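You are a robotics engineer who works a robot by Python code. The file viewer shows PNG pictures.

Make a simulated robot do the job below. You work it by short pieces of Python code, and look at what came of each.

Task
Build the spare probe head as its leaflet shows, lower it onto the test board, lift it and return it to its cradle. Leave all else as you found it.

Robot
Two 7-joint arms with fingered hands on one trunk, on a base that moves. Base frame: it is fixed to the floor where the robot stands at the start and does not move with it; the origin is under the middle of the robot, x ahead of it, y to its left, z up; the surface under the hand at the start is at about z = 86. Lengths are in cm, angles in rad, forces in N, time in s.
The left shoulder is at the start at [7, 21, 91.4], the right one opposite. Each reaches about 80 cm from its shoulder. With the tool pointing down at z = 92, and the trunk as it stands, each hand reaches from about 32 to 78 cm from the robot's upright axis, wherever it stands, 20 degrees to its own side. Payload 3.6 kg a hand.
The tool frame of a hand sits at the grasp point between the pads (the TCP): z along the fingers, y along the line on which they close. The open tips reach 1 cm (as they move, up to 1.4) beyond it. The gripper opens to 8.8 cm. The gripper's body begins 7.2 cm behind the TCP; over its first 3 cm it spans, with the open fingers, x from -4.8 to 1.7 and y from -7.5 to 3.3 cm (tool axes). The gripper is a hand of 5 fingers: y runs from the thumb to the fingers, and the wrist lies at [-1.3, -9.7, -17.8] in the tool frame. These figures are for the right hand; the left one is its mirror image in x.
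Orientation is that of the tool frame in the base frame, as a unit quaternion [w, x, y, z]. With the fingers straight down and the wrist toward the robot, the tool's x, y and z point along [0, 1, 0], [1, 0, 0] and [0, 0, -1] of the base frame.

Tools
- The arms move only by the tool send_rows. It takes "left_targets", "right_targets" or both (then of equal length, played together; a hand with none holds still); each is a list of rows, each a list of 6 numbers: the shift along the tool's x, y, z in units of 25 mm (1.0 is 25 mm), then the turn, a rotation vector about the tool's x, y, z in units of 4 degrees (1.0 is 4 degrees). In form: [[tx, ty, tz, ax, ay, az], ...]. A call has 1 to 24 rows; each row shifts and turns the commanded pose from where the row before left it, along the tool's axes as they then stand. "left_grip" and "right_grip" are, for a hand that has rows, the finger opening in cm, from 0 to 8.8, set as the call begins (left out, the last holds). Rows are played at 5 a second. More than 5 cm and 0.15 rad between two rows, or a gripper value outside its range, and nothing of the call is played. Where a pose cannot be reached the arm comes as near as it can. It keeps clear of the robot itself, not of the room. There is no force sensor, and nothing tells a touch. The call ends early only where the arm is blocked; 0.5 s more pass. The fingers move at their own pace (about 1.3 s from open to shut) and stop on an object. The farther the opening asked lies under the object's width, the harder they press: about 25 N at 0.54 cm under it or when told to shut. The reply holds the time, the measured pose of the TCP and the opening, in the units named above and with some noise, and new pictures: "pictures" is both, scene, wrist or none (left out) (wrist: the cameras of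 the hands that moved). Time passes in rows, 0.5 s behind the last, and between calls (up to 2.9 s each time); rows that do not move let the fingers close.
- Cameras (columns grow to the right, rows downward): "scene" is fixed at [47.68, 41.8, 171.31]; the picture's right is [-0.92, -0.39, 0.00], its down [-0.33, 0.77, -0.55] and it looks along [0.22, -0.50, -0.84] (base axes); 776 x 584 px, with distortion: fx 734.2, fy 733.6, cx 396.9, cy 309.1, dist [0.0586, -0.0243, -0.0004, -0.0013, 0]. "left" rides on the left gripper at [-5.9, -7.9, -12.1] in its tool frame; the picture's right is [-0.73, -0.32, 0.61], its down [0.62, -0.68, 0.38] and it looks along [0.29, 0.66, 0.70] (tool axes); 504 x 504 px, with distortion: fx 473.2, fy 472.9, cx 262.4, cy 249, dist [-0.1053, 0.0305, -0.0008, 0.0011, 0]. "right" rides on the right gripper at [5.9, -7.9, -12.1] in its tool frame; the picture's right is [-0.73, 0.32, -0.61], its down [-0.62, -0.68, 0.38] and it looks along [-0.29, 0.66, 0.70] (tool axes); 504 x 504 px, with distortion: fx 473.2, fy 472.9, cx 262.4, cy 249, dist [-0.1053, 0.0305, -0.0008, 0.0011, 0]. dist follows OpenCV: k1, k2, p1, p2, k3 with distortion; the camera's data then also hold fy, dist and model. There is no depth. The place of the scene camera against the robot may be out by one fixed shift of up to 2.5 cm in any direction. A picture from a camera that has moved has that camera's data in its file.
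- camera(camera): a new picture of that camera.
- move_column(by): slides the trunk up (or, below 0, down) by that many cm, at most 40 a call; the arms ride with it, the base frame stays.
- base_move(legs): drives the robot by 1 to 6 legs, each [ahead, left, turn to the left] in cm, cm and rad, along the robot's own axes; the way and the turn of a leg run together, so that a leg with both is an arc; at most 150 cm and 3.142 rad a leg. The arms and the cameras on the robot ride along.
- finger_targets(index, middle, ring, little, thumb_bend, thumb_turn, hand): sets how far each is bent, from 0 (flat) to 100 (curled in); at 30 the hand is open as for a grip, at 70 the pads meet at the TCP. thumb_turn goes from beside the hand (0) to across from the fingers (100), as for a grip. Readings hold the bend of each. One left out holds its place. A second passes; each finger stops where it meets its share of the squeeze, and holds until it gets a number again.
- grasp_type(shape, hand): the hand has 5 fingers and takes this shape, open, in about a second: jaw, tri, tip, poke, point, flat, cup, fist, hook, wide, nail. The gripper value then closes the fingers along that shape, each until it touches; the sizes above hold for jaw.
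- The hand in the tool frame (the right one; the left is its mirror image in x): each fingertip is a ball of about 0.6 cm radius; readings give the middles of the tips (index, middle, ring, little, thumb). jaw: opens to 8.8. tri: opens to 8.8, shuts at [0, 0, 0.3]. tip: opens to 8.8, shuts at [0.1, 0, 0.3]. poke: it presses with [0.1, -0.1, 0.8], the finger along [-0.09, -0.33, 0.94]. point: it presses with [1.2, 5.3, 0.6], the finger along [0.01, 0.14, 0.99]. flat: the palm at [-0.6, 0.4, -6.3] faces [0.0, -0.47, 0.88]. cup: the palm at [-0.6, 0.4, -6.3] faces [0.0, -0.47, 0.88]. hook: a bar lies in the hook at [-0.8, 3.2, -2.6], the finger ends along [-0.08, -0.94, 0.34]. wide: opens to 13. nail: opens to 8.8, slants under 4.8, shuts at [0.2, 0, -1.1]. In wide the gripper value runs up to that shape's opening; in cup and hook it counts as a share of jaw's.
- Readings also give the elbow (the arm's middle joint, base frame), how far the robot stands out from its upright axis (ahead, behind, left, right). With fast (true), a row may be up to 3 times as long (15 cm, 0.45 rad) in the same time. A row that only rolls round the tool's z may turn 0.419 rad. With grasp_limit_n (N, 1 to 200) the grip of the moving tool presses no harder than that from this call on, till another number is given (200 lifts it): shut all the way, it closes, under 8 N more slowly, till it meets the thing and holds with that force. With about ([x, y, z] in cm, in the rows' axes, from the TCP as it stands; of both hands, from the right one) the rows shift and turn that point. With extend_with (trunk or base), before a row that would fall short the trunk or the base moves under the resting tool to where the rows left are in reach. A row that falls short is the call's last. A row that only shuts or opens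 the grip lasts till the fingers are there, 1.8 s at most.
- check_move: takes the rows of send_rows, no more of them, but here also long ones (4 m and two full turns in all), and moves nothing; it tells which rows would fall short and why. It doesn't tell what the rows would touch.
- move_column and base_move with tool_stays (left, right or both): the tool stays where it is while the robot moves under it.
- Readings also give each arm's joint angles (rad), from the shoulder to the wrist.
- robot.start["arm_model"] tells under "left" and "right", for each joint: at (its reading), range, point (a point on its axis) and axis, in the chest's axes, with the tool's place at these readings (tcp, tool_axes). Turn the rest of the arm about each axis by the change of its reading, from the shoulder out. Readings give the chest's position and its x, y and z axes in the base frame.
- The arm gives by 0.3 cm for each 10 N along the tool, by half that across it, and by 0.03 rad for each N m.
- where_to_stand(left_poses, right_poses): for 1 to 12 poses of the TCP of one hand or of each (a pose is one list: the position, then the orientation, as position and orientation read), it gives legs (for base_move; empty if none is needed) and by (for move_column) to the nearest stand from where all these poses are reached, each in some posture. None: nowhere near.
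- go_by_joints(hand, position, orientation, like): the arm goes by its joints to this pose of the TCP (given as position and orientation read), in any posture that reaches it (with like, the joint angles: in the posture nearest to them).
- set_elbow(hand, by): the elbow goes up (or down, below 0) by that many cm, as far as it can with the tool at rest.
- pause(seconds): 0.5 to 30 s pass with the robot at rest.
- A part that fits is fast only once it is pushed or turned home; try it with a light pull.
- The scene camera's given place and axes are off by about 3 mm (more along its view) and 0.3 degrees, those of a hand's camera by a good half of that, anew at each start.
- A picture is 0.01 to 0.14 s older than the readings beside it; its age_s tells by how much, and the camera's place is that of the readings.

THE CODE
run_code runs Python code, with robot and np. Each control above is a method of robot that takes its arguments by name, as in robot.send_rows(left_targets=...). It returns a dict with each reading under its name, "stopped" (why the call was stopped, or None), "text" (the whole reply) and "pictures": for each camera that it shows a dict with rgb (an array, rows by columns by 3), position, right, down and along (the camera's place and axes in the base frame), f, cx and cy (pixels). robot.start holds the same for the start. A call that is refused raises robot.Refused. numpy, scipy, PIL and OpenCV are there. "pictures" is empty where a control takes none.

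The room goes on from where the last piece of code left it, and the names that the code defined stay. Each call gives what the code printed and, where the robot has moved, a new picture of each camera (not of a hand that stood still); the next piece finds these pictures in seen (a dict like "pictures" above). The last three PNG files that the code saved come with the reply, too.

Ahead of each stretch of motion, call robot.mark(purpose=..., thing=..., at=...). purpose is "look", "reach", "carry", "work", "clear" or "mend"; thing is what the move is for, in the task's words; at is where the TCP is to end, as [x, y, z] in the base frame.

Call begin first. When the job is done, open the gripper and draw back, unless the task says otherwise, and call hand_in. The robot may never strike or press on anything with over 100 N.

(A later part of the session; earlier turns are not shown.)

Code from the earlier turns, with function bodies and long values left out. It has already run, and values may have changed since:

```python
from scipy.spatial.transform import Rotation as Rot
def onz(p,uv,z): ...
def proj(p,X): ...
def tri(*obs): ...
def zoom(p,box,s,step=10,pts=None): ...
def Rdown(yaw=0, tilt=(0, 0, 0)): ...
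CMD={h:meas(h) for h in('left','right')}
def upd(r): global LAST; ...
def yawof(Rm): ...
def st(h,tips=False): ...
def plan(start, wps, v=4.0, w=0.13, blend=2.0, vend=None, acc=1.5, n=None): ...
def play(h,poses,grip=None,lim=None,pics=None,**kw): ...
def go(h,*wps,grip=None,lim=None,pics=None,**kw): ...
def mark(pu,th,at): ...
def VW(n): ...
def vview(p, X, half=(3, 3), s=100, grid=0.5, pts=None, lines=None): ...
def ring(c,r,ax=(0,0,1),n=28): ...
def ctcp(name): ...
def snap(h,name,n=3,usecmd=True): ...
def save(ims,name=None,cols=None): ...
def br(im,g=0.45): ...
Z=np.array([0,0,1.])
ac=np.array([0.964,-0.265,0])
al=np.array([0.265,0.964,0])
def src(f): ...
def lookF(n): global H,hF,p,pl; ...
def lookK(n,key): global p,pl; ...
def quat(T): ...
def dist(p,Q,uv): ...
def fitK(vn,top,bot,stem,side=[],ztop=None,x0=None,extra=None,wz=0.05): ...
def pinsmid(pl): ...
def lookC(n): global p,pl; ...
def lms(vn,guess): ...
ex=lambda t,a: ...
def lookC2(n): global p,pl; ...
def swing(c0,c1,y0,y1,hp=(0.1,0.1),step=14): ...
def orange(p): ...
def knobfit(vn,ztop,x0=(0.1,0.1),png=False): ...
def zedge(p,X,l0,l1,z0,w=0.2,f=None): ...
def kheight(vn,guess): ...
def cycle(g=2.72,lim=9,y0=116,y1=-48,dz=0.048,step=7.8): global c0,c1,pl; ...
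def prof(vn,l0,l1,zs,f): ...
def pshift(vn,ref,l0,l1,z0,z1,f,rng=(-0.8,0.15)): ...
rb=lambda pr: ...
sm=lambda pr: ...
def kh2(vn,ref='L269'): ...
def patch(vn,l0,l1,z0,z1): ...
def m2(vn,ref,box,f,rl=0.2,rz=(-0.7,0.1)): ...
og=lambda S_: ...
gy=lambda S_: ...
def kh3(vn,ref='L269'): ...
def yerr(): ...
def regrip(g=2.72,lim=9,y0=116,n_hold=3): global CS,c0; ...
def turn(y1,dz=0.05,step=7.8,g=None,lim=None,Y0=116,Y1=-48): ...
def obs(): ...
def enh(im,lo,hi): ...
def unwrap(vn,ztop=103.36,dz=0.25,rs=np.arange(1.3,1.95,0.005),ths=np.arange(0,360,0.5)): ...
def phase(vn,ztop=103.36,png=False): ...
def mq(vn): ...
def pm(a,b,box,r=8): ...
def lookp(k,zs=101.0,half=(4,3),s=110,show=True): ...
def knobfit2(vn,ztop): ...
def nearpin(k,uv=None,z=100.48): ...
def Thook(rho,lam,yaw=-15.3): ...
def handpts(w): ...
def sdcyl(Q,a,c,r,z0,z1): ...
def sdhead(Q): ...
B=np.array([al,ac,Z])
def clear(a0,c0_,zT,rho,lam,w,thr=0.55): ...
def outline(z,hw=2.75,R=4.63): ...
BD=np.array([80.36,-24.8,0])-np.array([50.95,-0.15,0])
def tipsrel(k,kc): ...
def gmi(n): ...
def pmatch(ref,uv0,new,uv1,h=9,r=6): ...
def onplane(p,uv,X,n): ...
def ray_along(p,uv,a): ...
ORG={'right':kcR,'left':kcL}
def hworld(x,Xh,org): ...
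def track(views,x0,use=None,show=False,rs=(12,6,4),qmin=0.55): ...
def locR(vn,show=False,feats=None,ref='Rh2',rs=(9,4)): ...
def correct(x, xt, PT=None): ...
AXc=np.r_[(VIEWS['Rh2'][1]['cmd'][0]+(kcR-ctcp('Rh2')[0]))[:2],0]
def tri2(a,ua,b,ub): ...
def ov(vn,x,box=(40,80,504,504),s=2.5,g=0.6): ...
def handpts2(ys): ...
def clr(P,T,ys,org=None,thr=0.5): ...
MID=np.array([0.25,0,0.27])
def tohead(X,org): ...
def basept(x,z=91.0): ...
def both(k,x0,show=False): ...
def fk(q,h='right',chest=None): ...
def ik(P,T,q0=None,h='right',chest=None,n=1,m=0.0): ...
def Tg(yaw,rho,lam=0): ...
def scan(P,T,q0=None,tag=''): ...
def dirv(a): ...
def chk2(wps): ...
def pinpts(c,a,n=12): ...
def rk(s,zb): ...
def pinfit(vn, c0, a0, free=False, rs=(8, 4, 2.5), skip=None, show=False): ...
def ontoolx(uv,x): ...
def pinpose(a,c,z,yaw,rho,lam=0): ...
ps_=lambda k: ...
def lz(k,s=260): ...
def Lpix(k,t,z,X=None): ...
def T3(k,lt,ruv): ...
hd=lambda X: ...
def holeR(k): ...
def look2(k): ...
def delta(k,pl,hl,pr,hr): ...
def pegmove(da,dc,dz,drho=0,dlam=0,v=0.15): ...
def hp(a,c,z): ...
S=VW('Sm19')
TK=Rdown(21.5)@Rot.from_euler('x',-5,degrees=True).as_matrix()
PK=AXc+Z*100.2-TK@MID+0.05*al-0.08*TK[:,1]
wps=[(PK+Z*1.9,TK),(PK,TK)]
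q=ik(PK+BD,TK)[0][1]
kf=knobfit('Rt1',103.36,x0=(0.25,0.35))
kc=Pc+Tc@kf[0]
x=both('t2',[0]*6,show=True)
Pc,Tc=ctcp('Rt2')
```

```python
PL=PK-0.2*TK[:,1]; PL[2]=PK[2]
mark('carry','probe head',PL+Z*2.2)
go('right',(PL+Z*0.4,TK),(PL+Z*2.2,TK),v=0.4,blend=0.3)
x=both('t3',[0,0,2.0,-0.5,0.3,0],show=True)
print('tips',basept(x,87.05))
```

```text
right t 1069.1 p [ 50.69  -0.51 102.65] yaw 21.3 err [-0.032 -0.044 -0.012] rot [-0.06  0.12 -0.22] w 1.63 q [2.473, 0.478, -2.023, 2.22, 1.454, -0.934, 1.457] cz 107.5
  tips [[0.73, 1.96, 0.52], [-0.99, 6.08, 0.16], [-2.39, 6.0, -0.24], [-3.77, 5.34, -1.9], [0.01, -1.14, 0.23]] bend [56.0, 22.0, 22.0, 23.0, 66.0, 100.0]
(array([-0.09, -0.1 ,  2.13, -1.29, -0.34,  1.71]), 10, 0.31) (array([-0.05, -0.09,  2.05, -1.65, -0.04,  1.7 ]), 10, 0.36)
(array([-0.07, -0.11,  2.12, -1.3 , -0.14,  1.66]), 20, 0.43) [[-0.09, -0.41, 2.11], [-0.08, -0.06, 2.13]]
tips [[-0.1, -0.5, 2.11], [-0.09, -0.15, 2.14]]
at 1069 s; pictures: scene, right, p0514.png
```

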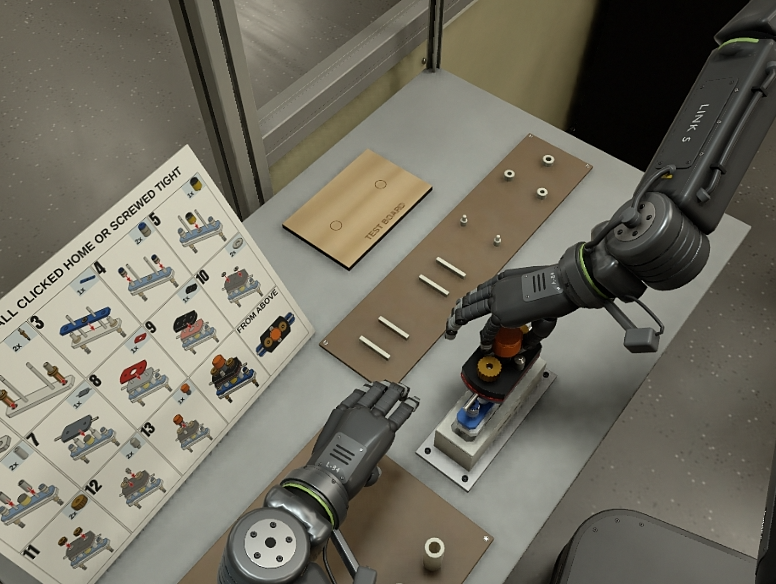

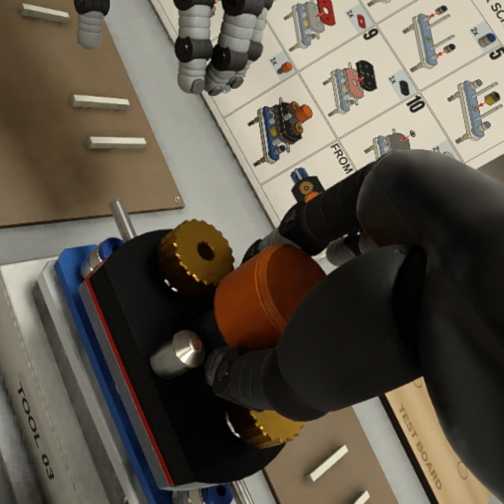

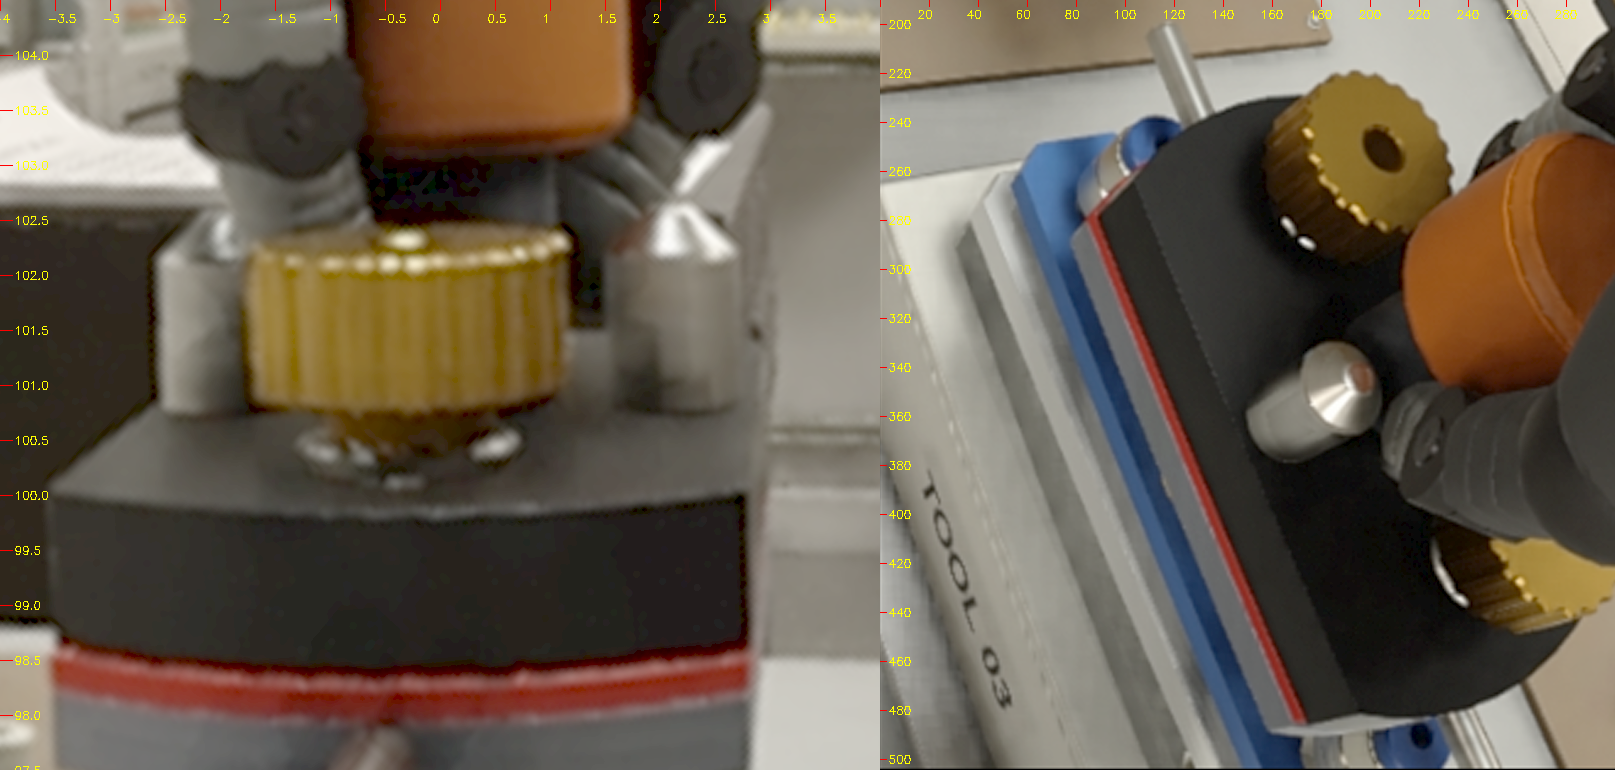

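```python
Pa,Ta=correct(x,[0,0,2.6,0,0,0]); Pb=Pa+Z*2.5
print(Pa-CMD['right'][0],yawof(Ta))
mark('carry','probe head',Pb)
go('right',(Pa,Ta),(Pb,Ta),v=0.6,blend=0.3,w=0.02)
x=both('t4',[0,0,5.1,0,0,0])
print('tips',basept(x,87.05))
save([br(zoom(VW('Lt4'),(330,40,504,400),3,20),0.7),br(zoom(VW('Rt4'),(0,190,300,504),3,20),0.6)])
```

```text
[0.024 0.056 0.479] 19.903485449263755
right t 1070.9 p [ 50.84  -0.46 105.53] yaw 19.8 err [ 0.094 -0.05  -0.111] rot [ 0.02  0.32 -0.04] w 1.64 q [2.529, 0.476, -1.997, 2.18, 1.541, -0.967, 1.407] cz 107.46
  tips [[0.73, 1.96, 0.52], [-0.99, 6.08, 0.16], [-2.39, 6.0, -0.24], [-3.77, 5.34, -1.9], [0.01, -1.14, 0.23]] bend [56.0, 22.0, 22.0, 23.0, 66.0, 100.0]
(array([-0.11,  0.13,  5.1 , -1.05, -1.05,  0.62]), 9, 0.5) (array([ 0.09,  0.05,  4.97, -1.28,  0.61,  0.37]), 9, 0.54)
(array([ 0.08,  0.05,  5.  , -0.86,  0.55,  0.34]), 18, 0.64) [[0.13, -0.07, 5.06], [0.13, 0.0, 4.94]]
tips [[0.17, -0.13, 5.06], [0.17, -0.06, 4.94]]
at 1071 s; pictures: scene, right, p0515.png
```

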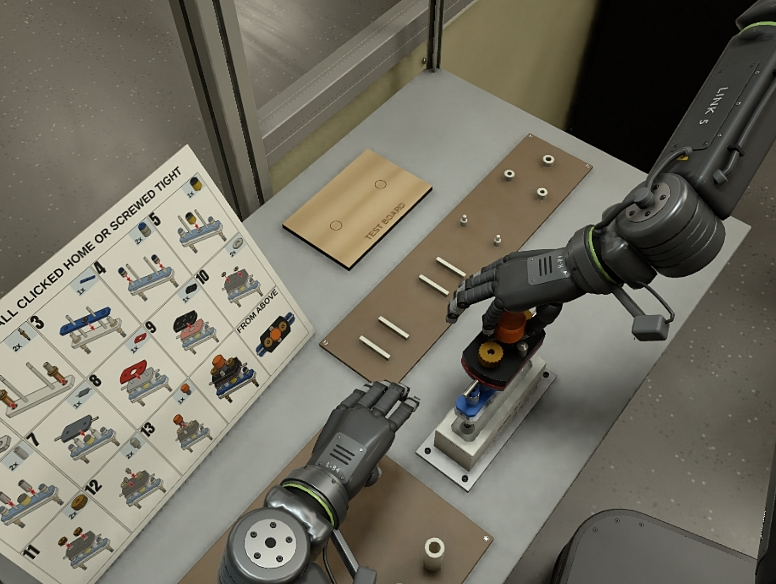

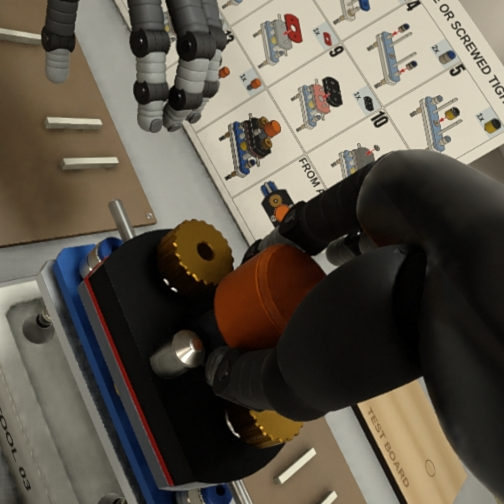

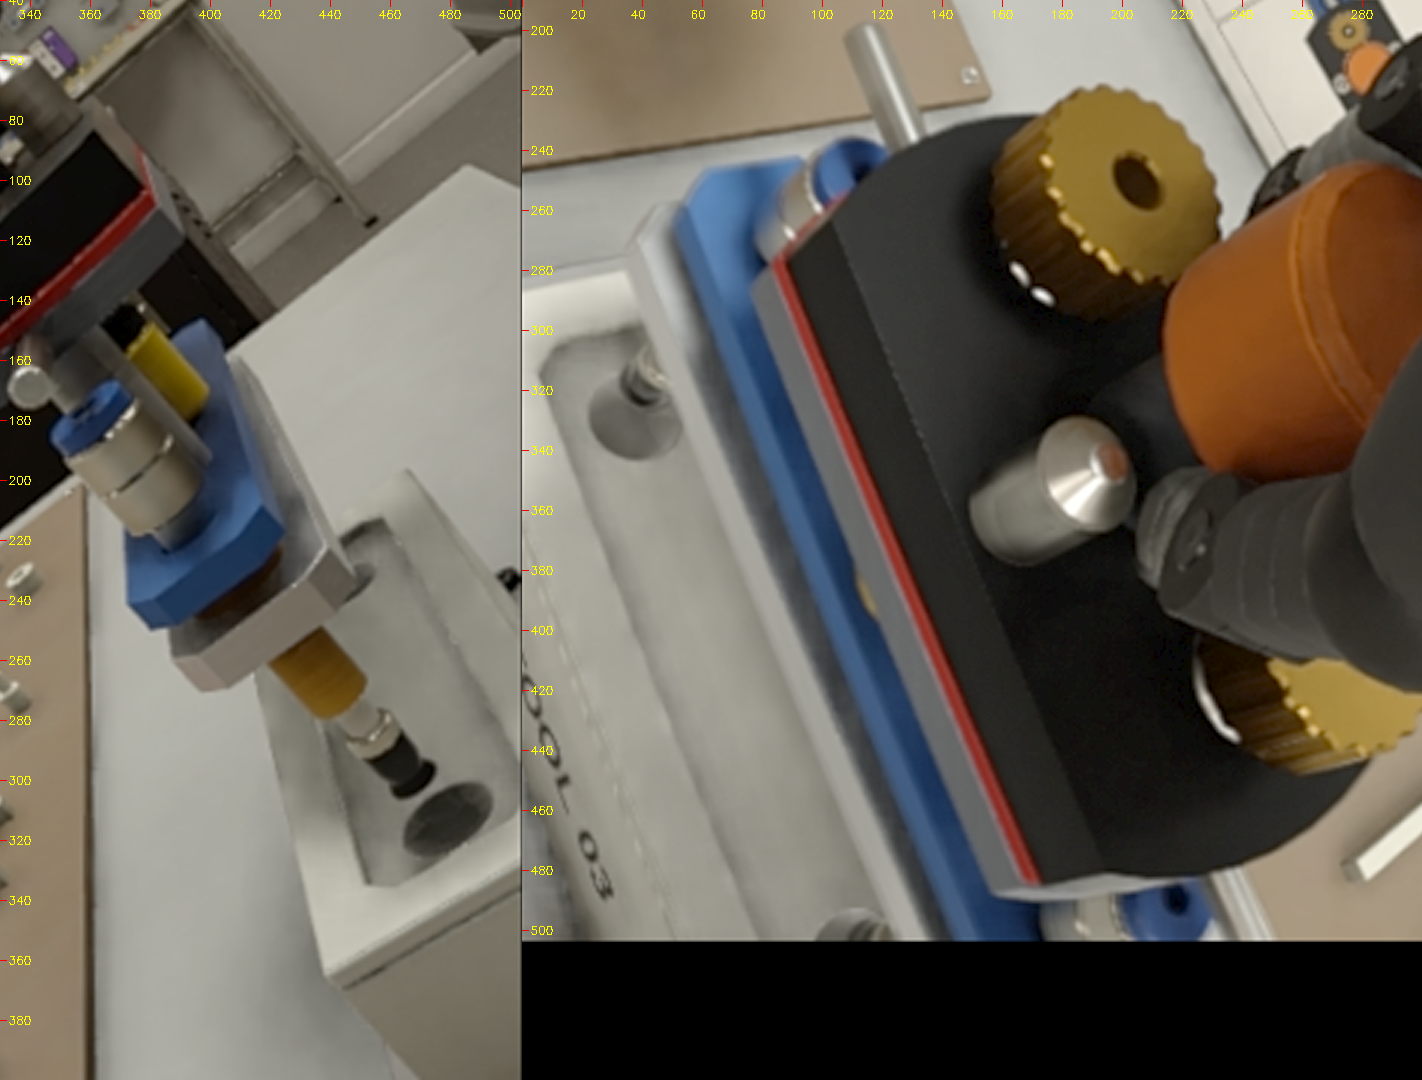

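```python
HOME=(CMD['right'][0].copy(),CMD['right'][1].copy()); xhome=x.copy()
PB=HOME[0]+BD-0.17*al+0.1*ac-Z*5.0
mark('carry','probe head',PB)
go('right',(HOME[0]+Z*2.2+BD*0.03,Ta),(HOME[0]+Z*2.2+BD*0.45,Ta),(PB+Z*3.6-BD*0.06,Ta),(PB+Z*1.6,Ta),v=2.5,acc=0.35,blend=1.5)
snap('right','Rt5',10); snap('scene','St5',10); st('right',True)
def trackR(vn,shift,x0):
    o=ORG['right'].copy(); ORG['right']=o+shift
    try: return track([vn],x0)
    finally: ORG['right']=o
xb=trackR('Rt5',BD,[0,0,1.6,-1,0.5,0.3]); print(xb,basept(xb[0],87.05))
tips=hworld(xb[0],np.array([[5.2,0,87.05],[-5.2,0,87.05]]),ORG['right']+BD); print(tips)
cL,cR=np.array([81.73,-19.76,87.0]),np.array([78.98,-29.87,87.0])
pts=np.vstack([ring(cL,0.95,n=16),ring(cR,0.95,n=16),tips])
save([br(zoom(VW('Rt5'),(0,250,200,504),4,20,pts=proj(VW('Rt5'),pts)),0.7),zoom(VW('St5'),(290,90,430,250),6.3,20,pts=proj(VW('St5'),pts))])
```

```text
right t 1077.8 p [ 80.2  -25.31 101.99] yaw 19.8 err [-0.007 -0.06  -0.251] rot [ 0.18  0.35 -0.04] w 1.66 q [1.944, 0.597, -1.943, 0.937, 1.948, -0.88, -0.07] cz 107.47
  tips [[0.73, 1.96, 0.52], [-0.99, 6.08, 0.16], [-2.39, 6.0, -0.24], [-3.77, 5.34, -1.9], [0.0, -1.1, 0.24]] bend [56.0, 22.0, 22.0, 23.0, 66.0, 100.0]
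(array([-0.04,  0.05,  1.48, -1.45,  1.05,  1.09]), 9, 0.57) [[0.12, -0.3, 1.6], [0.13, -0.08, 1.37]]
[[ 81.47  -19.725  88.631]
 [ 78.903 -29.799  88.438]]
at 1078 s; pictures: scene, right, p0516.png
```

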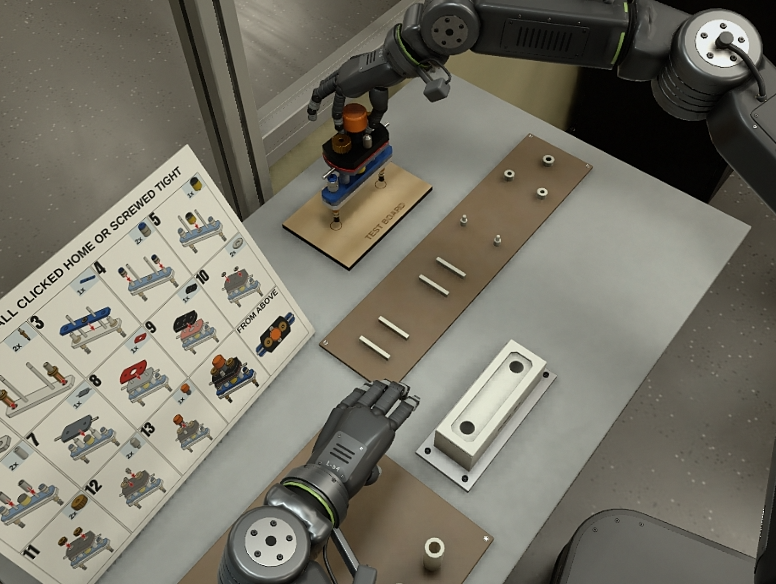

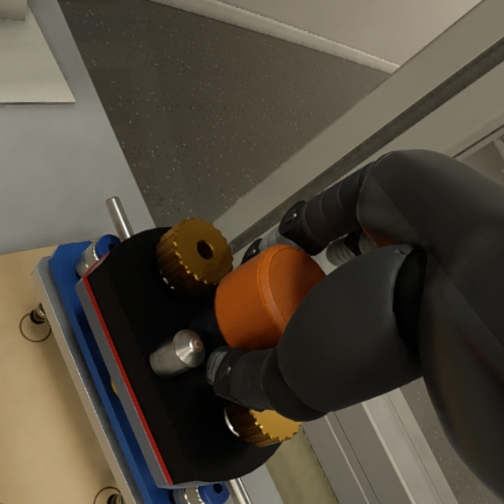

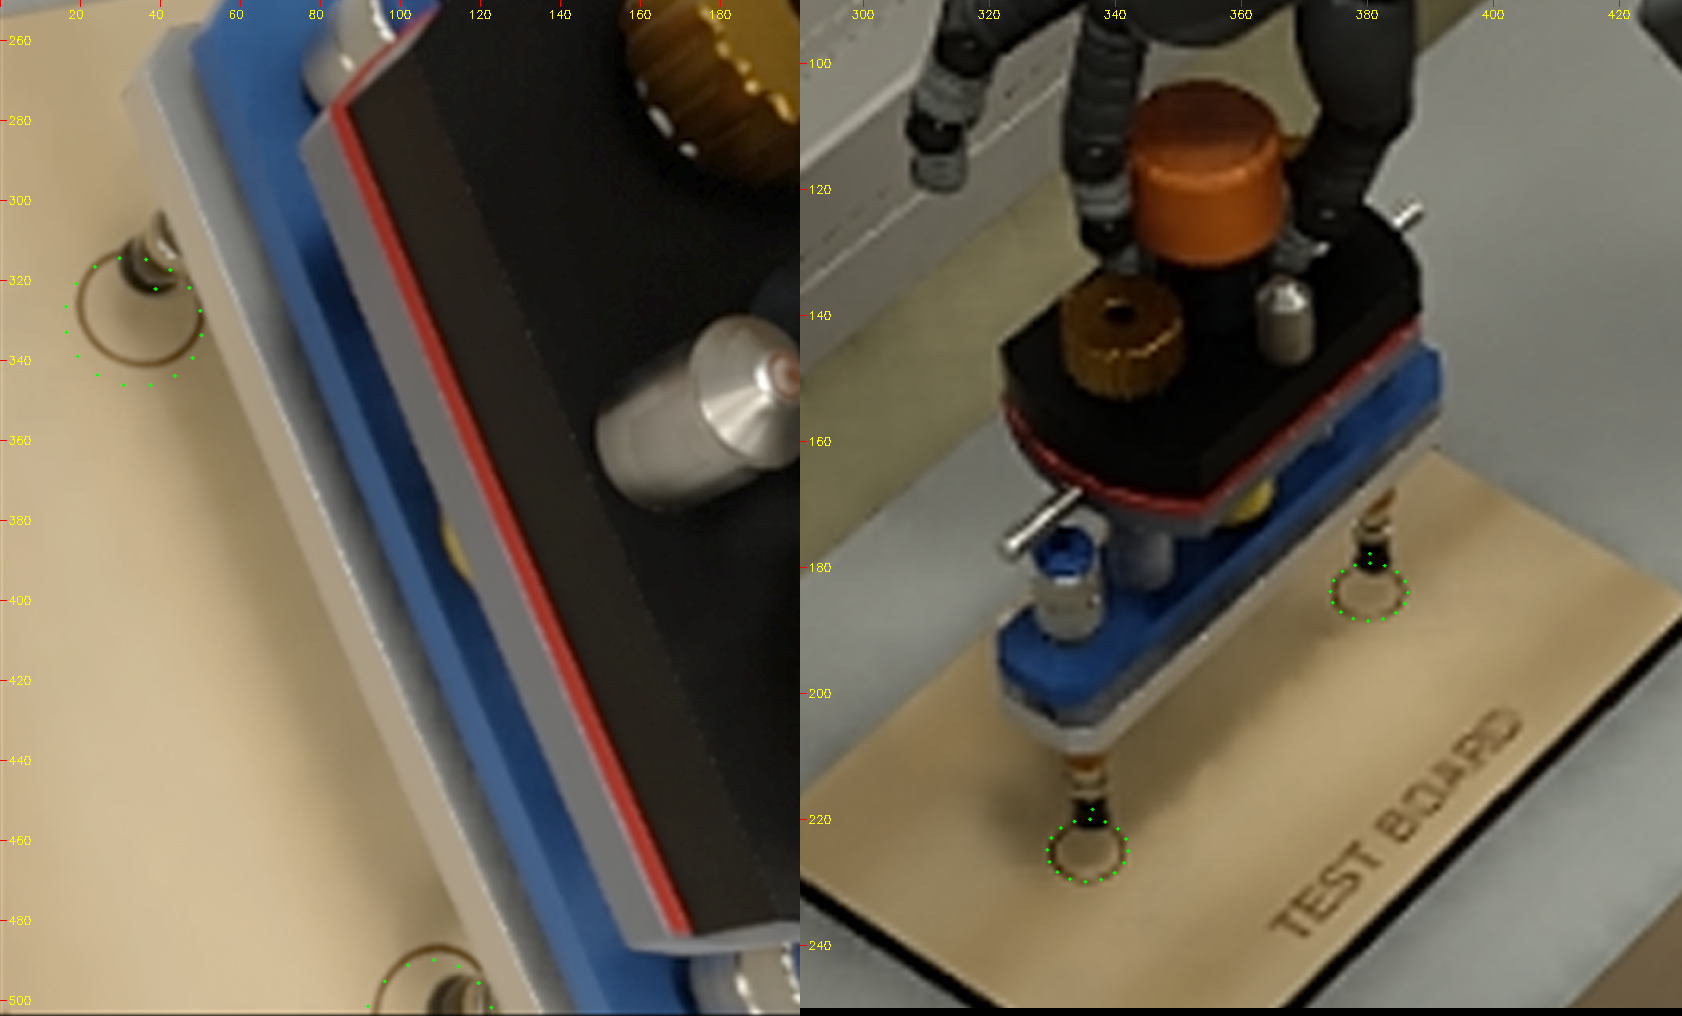

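```python
def off(k,sc,ss,rc,rs):
    a,e=tri((VW('S'+k),np.array(sc)),(VW('R'+k),np.array(rc))); b,e2=tri((VW('S'+k),np.array(ss)),(VW('R'+k),np.array(rs))); print(a.round(2),b.round(2),((b-a)@B.T).round(2),e,e2)
save([zoom(VW('St5'),(322,205,350,235),16,5),zoom(VW('St5'),(366,165,394,195),16,5),br(zoom(VW('Rt5'),(12,296,62,346),9.6,10),0.7),br(zoom(VW('Rt5'),(86,470,136,504),9.6,10),0.7)])
off('t5',(336.2,219.7),(335.7,225),(38,315.5),(35.3,327))
off('t5',(381.2,179.3),(380.3,184),(115,499),(109,502.5))
```

```text
[ 81.44 -19.42  88.79] [ 81.74 -19.67  87.15] [-0.16  0.36 -1.64] [array([-0.6, -0.5]), array([-2.1,  1.2])] [array([-0.5, -0.4]), array([-1.6,  1. ])]
[ 78.73 -29.32  88.79] [ 78.99 -29.61  87.33] [-0.21  0.32 -1.46] [array([-1.1, -0.7]), array([-3.1,  2.9])] [array([-0.8, -0.5]), array([-2.2,  2.1])]
at 1078 s; pictures: p0517.png
```

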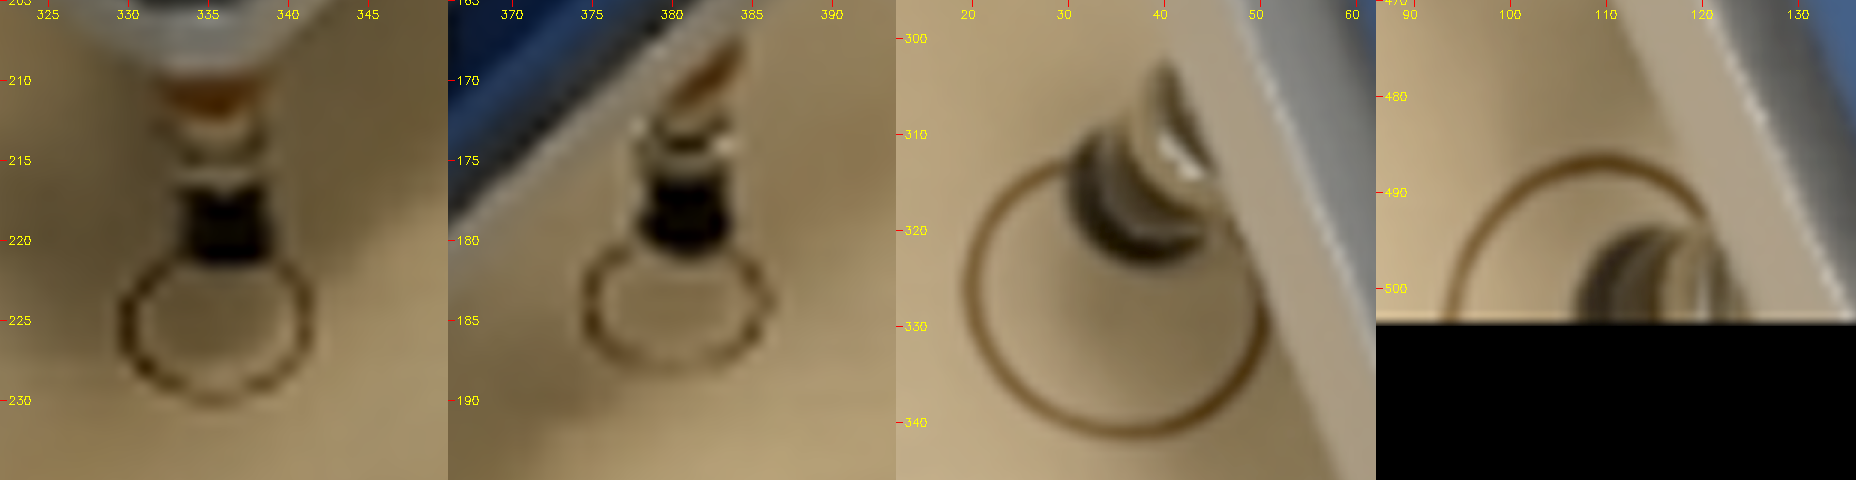

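```python
P,T=CMD['right']
Tb=Rot.from_rotvec(np.radians(-0.7*Z-0.7*ac)).as_matrix()@T
Pq=P-0.05*al+0.27*ac
mark('carry','probe head',Pq-Z*1.85)
go('right',(Pq-Z*0.9,Tb),(Pq-Z*1.85,Tb),v=0.3,blend=0.3,w=0.02)
snap('right','Rt6',10); snap('scene','St6',10); st('right',True)
xb=trackR('Rt6',BD,[0,0,0,-1,0,0.3]); print(xb,basept(xb[0],87.05))
save([zoom(VW('St6'),(322,207,350,237),16,5),zoom(VW('St6'),(366,167,394,197),16,5),br(zoom(VW('Rt6'),(12,290,62,340),9.6,10),0.7),br(zoom(VW('Rt6'),(90,470,140,504),9.6,10),0.7)])
save([br(zoom(VW('Rt5'),(100,200,320,460),3.5,20),0.6),br(zoom(VW('Rt6'),(100,200,320,460),3.5,20),0.6)])
```

```text
right t 1079.8 p [ 80.48 -25.41 100.48] yaw 19.6 err [ 0.026 -0.04   0.089] rot [0.29 0.15 0.38] w 1.66 q [1.916, 0.593, -1.948, 0.941, 1.923, -0.848, -0.056] cz 107.47
  tips [[0.73, 1.96, 0.52], [-0.99, 6.08, 0.16], [-2.39, 6.0, -0.24], [-3.77, 5.34, -1.9], [0.0, -1.1, 0.24]] bend [56.0, 22.0, 22.0, 23.0, 66.0, 100.0]
(array([-0.12,  0.39, -0.16, -1.35,  0.31,  0.6 ]), 10, 0.49) [[-0.07, 0.11, -0.12], [-0.07, 0.23, -0.19]]
at 1080 s; pictures: scene, right, p0518.png, p0519.png
```

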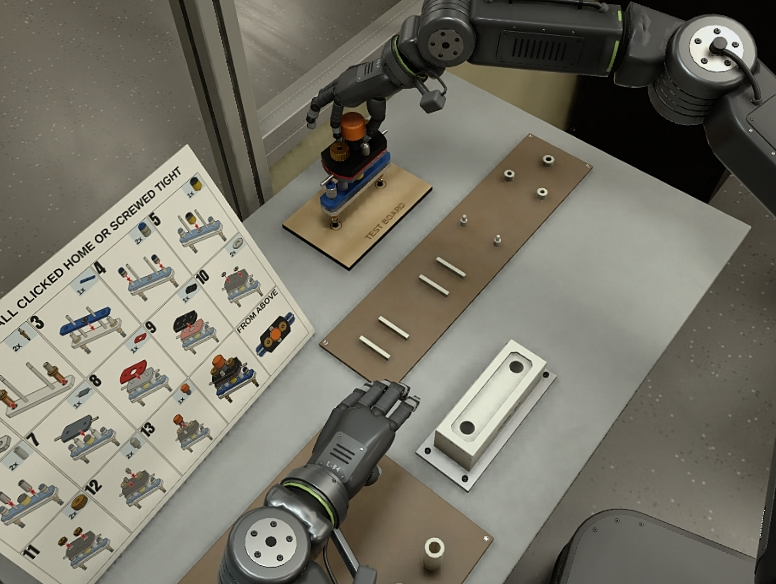

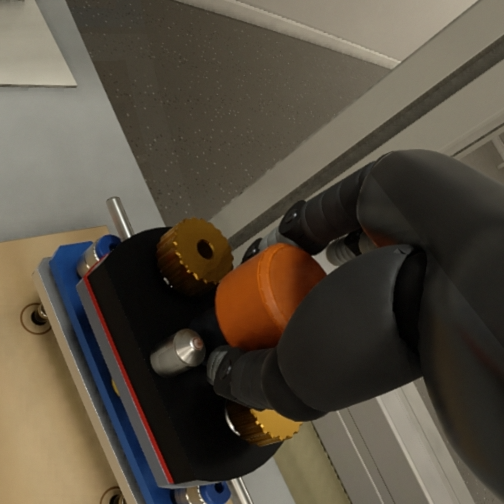

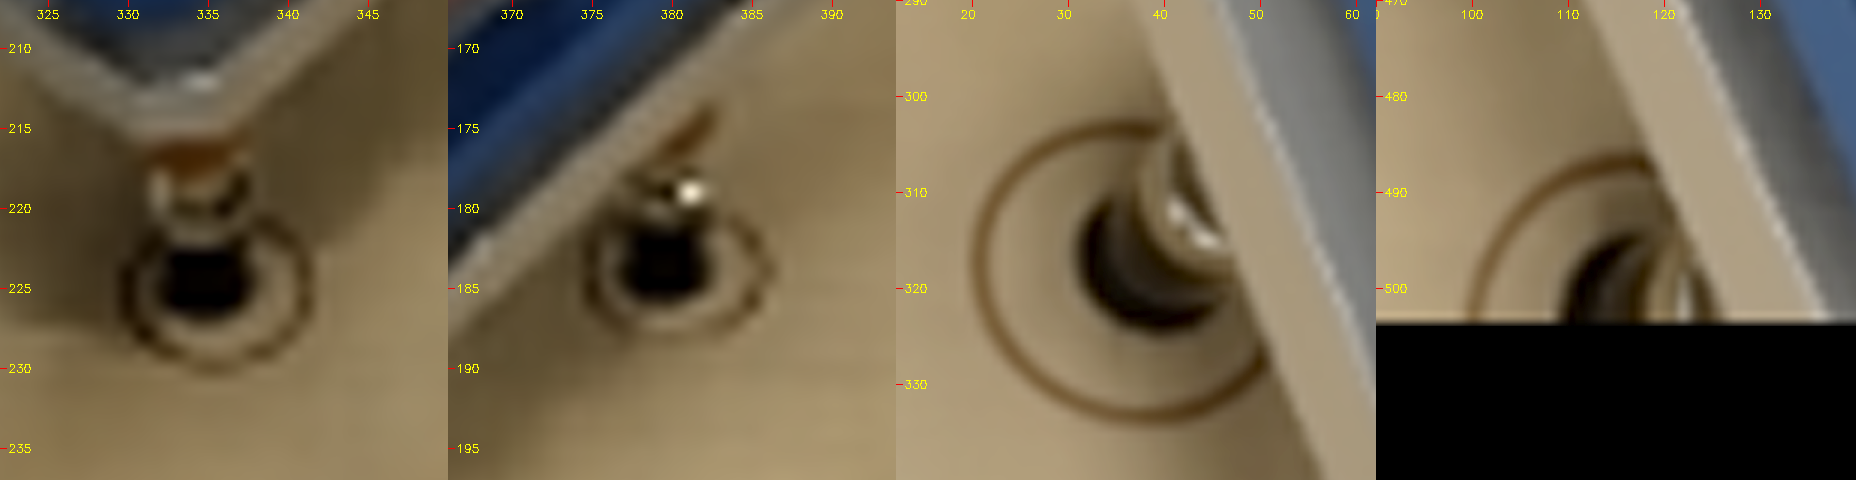

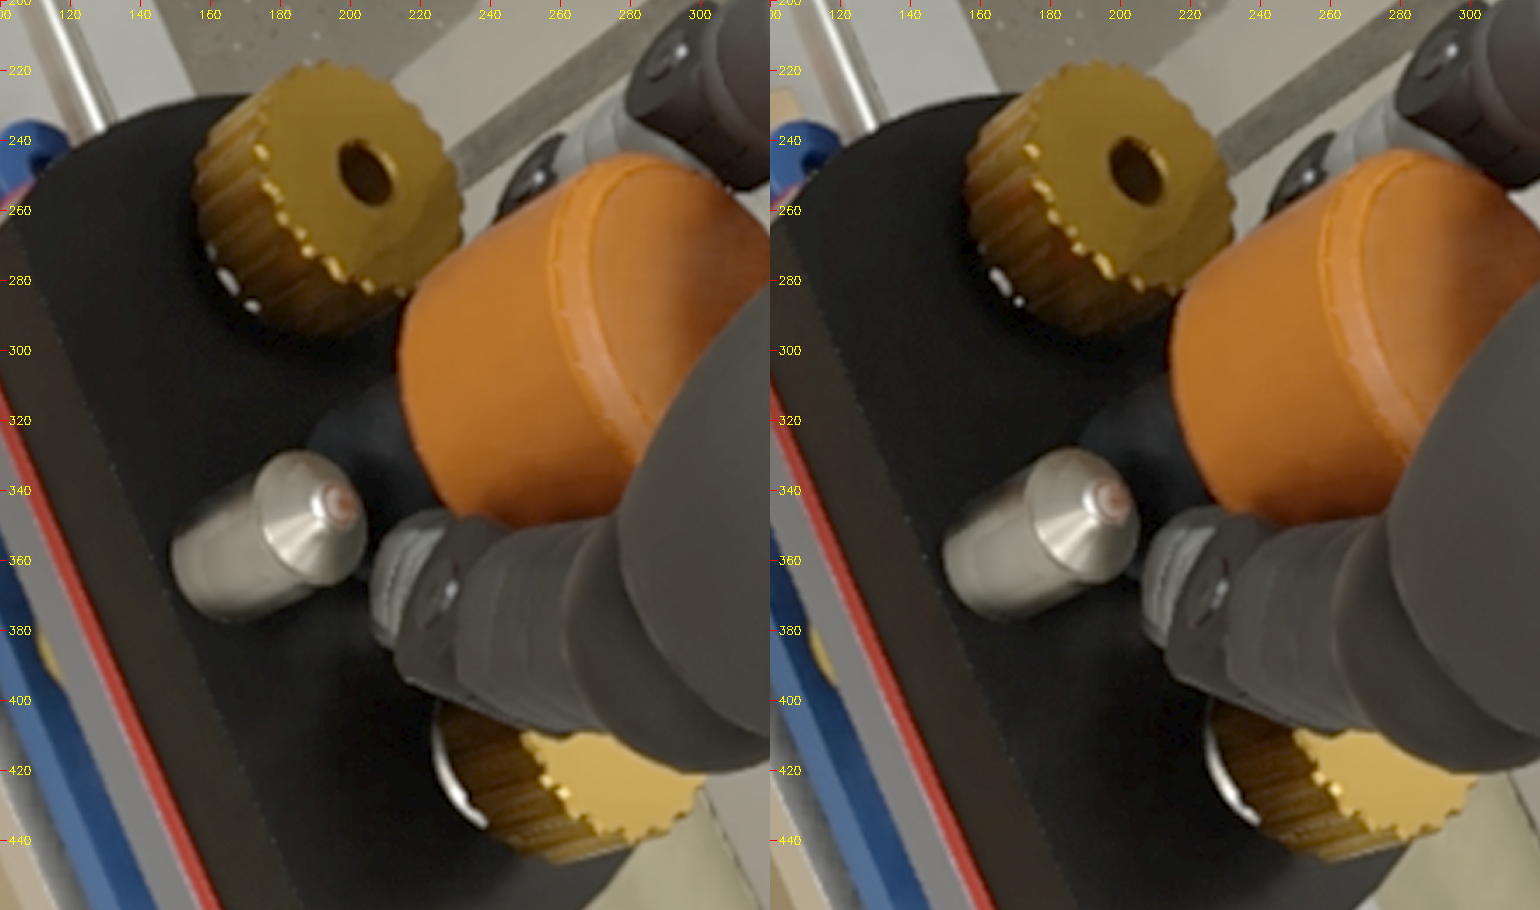

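```python
off('t6',(334.8,224.7),(335.5,225.2),(39.3,316.8),(36.5,318.3))
P,T=CMD['right']
mark('carry','probe head',P-Z*0.25)
play('right',plan(CMD['right'],[(P-Z*0.25,T)],v=0.12)+[(P-Z*0.25,T)]*5)
snap('right','Rt7',10); snap('scene','St7',10); st('right',True)
xb=trackR('Rt7',BD,[0,0.3,0,-1,0,0.3]); print(xb,basept(xb[0],87.05))
save([zoom(VW('St7'),(322,207,350,237),16,5),zoom(VW('St7'),(366,167,394,197),16,5),br(zoom(VW('Rt7'),(12,290,62,340),9.6,10),0.7),br(zoom(VW('Rt7'),(90,470,140,504),9.6,10),0.7)])
for nm,uv,hh in (('left cup',(335,224),3),('right cup',(379,183),3),('knob',(353,122),10),('blue end',(331,202),6),('blue right',(385,158),5),('index',(337,132),6),('wrist',(395,62),10)): print(nm,(pmatch('St6',uv,'St7',uv,hh,3)[0]-uv).round(2))
for nm,uv,hh in (('nut',(205,249),12),('apex',(196,344),9),('red',(84,277),7)): print(nm,(pmatch('Rt6',uv,'Rt7',uv,hh,8)[0]-uv).round(2))
```

```text
[ 81.91 -19.76  87.01] [ 81.77 -19.75  86.96] [-0.02 -0.13 -0.05] [array([-0.3, -0.2]), array([-0.9,  0.5])] [array([-0.2, -0.1]), array([-0.6,  0.4])]
right t 1081.5 p [ 80.48 -25.41 100.22] yaw 19.6 err [ 0.026 -0.04   0.079] rot [0.39 0.09 0.38] w 1.63 q [1.915, 0.595, -1.948, 0.946, 1.92, -0.845, -0.051] cz 107.59
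  tips [[0.73, 1.96, 0.52], [-0.99, 6.08, 0.16], [-2.39, 6.0, -0.24], [-3.77, 5.34, -1.9], [0.0, -1.1, 0.24]] bend [56.0, 22.0, 22.0, 23.0, 66.0, 100.0]
(array([-0.08,  0.4 , -0.39, -1.13,  0.16,  0.62]), 10, 0.34) [[-0.06, 0.15, -0.37], [-0.05, 0.28, -0.41]]
left cup [ 0.01 -0.15]
right cup [-0.14 -0.01]
knob [0.32 1.21]
blue end [0.16 0.97]
blue right [0.08 1.06]
index [0.26 1.28]
wrist [-0.04  1.13]
nut [ 0.42 -0.43]
apex [ 0.66 -0.17]
red [1.02 0.09]
at 1082 s; pictures: scene, p0520.png
```

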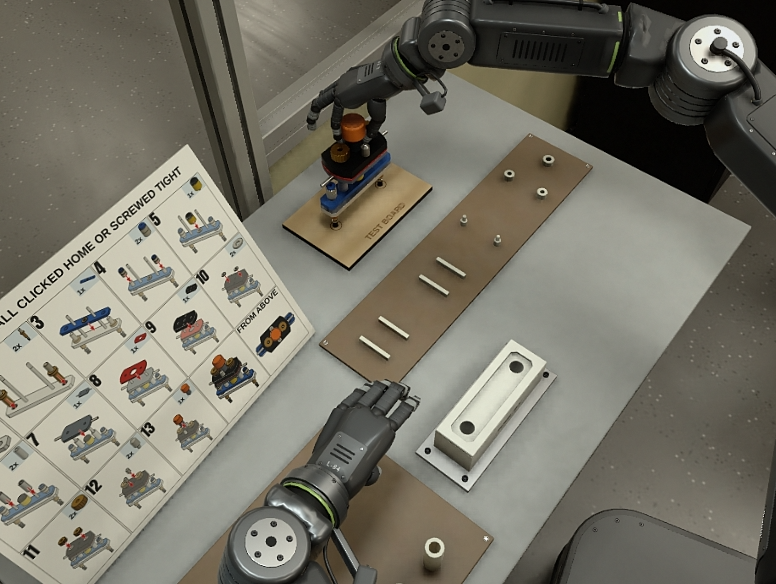

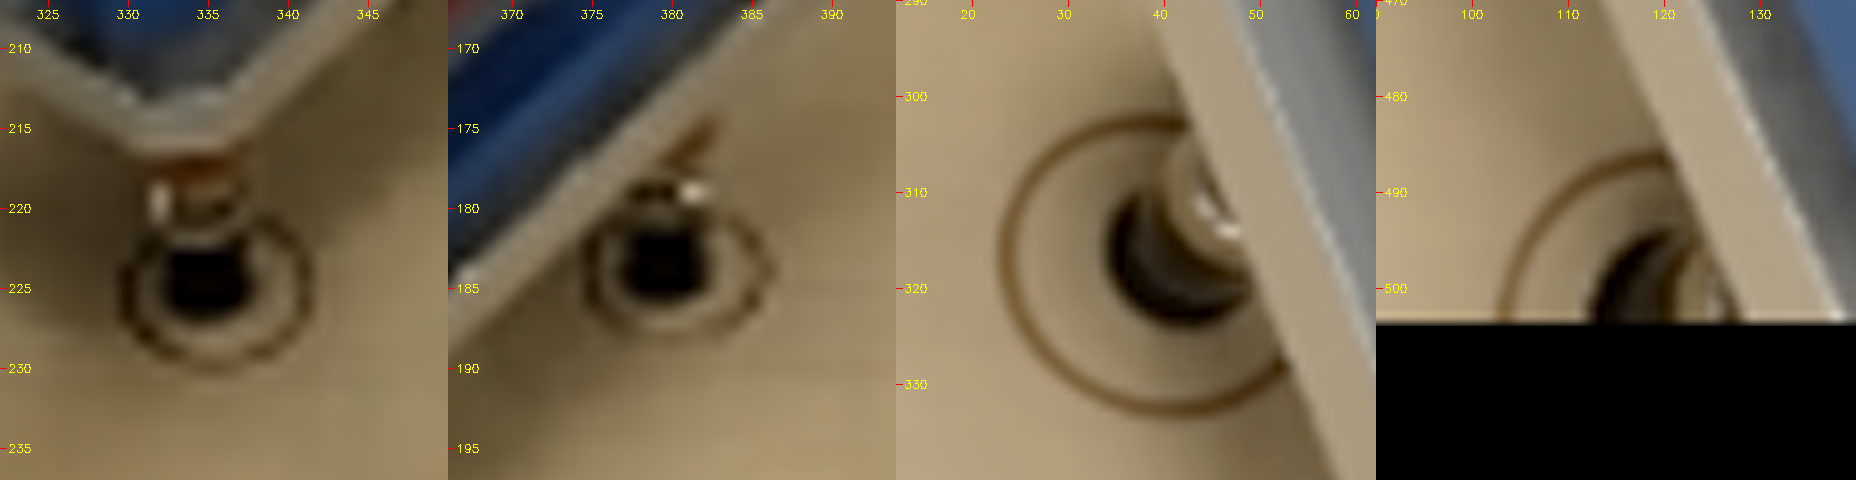

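```python
def sink(k0,k1,dz):
    P,T=CMD['right']; mark('carry','probe head',P-Z*dz)
    go('right',(P-Z*dz,T),v=0.12)
    snap('right','R'+k1,10); snap('scene','S'+k1,12); st('right',True)
    xb=trackR('R'+k1,BD,[0,0.35,CMD['right'][0][2]-100.5,-1,0,0.5]); print(xb)
    for nm,uv,hh in (('left cup',(335,224),3),('right cup',(379,183),3),('knob',(353,122),10),('blue end',(331,202),6),('blue right',(385,158),5),('wrist',(395,62),10)): print(nm,(pmatch('S'+k0,uv,'S'+k1,uv,hh,5)[0]-uv).round(2))
    for nm,uv,hh in (('nut',(205,249),12),('apex',(196,344),9),('red',(84,277),7)): print(nm,(pmatch('R'+k0,uv,'R'+k1,uv,hh,12)[0]-uv).round(2))
    save([zoom(VW('St5'),(322,200,350,237),16,5),zoom(VW('S'+k1),(322,200,350,237),16,5),br(zoom(VW('R'+k1),(100,200,320,460),2.3,20),0.6)])
sink('t7','t8',0.3)
X=ORG['left']+5.2*al+Z*94.0
save([br(vview(VW('Lt4'),X,(2.2,2.6),160,0.25),0.7)])
```

```text
right t 1082.4 p [ 80.5  -25.41 100.05] yaw 19.6 err [ 0.046 -0.04   0.209] rot [ 0.42 -0.07  0.38] w 1.63 q [1.908, 0.597, -1.946, 0.946, 1.918, -0.84, -0.052] cz 107.59
  tips [[0.69, 1.98, 0.51], [-0.99, 6.08, 0.16], [-2.39, 6.0, -0.24], [-3.77, 5.34, -1.9], [0.0, -1.1, 0.24]] bend [56.0, 22.0, 22.0, 23.0, 66.0, 100.0]
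(array([-0.06,  0.43, -0.6 , -1.26,  0.26,  0.69]), 10, 0.38)
left cup [-0.07 -0.11]
right cup [-0.12 -0.02]
knob [-0.15  1.13]
blue end [0.02 1.01]
blue right [-0.14  1.  ]
wrist [0.13 1.76]
nut [ 0.74 -0.76]
apex [ 0.82 -0.73]
red [ 0.06 -0.44]
at 1082 s; pictures: scene, p0521.png, p0522.png
```

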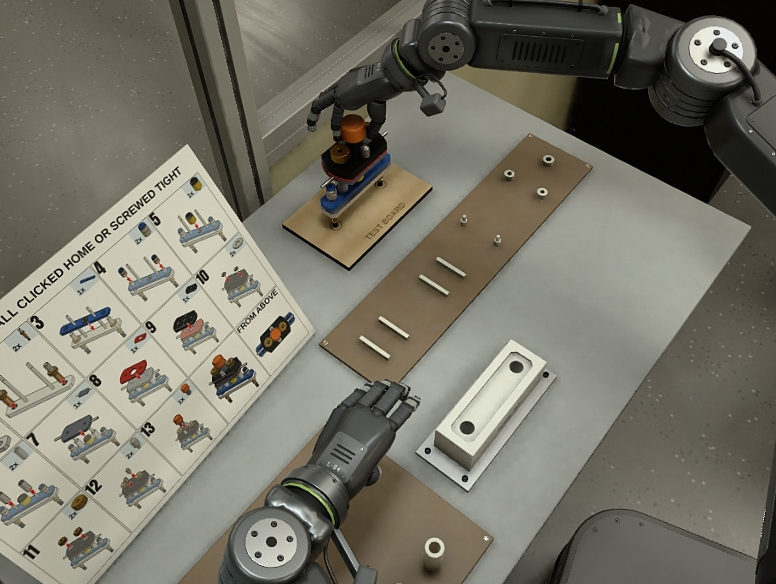

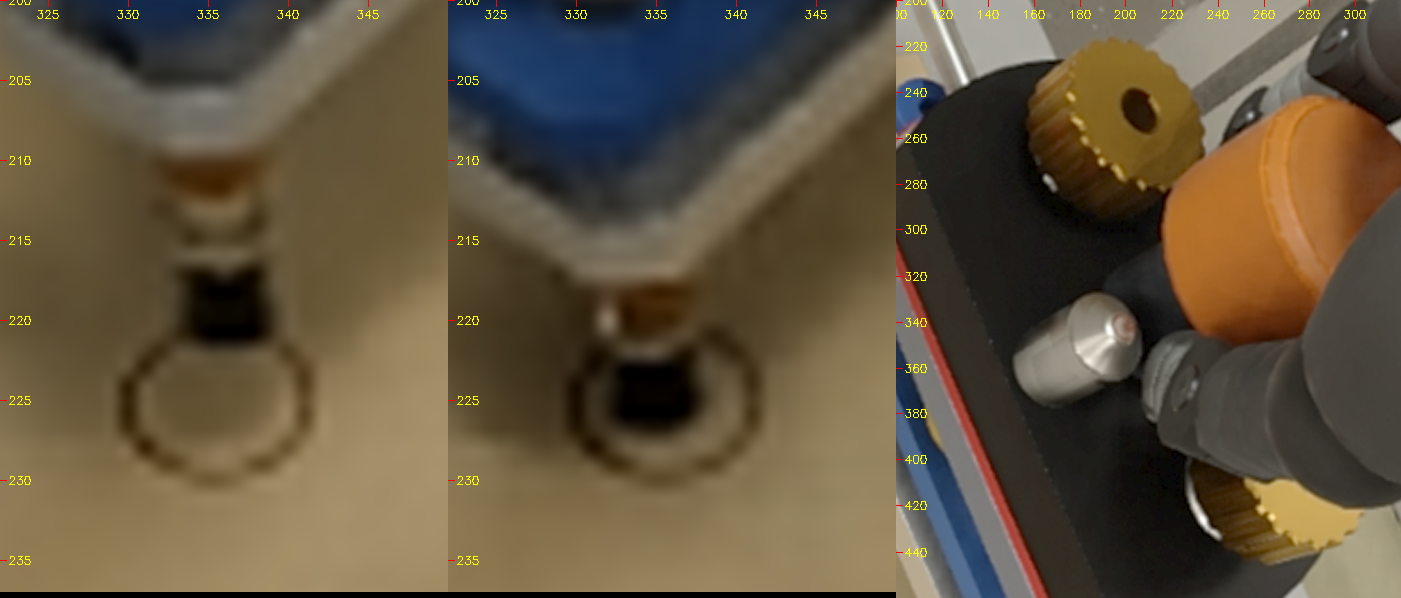

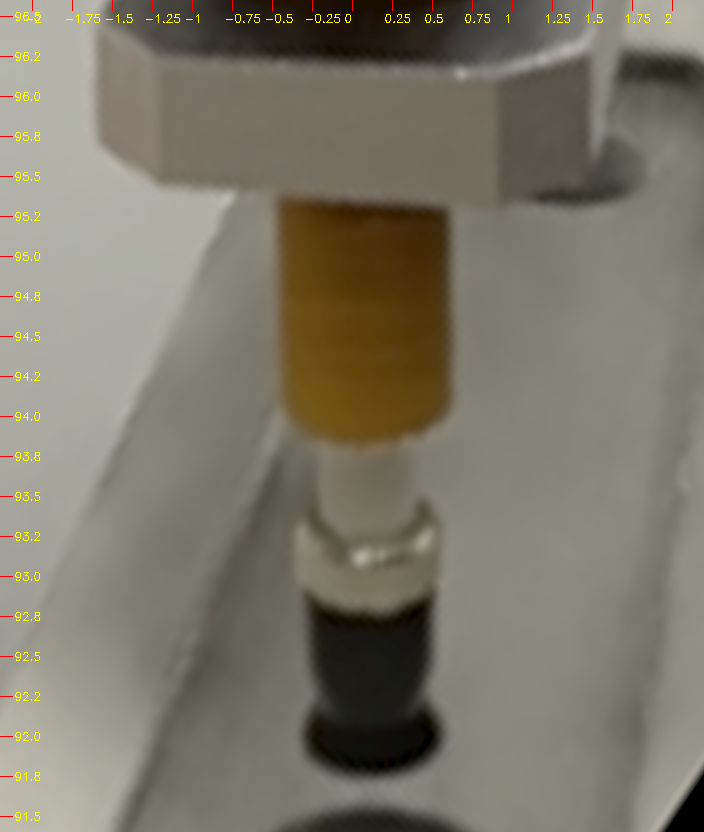

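```python
sink('t8','t9',0.22)
```

```text
right t 1083.0 p [ 80.43 -25.3   99.91] yaw 19.5 err [-0.024  0.07   0.289] rot [ 0.33 -0.01  0.22] w 1.62 q [1.904, 0.595, -1.946, 0.944, 1.916, -0.838, -0.051] cz 107.48
  tips [[0.69, 1.98, 0.51], [-0.99, 6.08, 0.16], [-2.39, 6.0, -0.24], [-3.77, 5.34, -1.9], [0.0, -1.1, 0.24]] bend [56.0, 22.0, 22.0, 23.0, 66.0, 100.0]
(array([-0.06,  0.4 , -0.68, -1.14, -0.01,  0.65]), 10, 0.46)
left cup [-0.02 -0.19]
right cup [-0.11  0.04]
knob [-0.23  1.03]
blue end [-0.    0.85]
blue right [-0.27  0.68]
wrist [0.1  1.74]
nut [ 0.41 -0.12]
apex [ 0.54 -0.17]
red [0.31 0.49]
at 1083 s; pictures: scene, p0523.png
```

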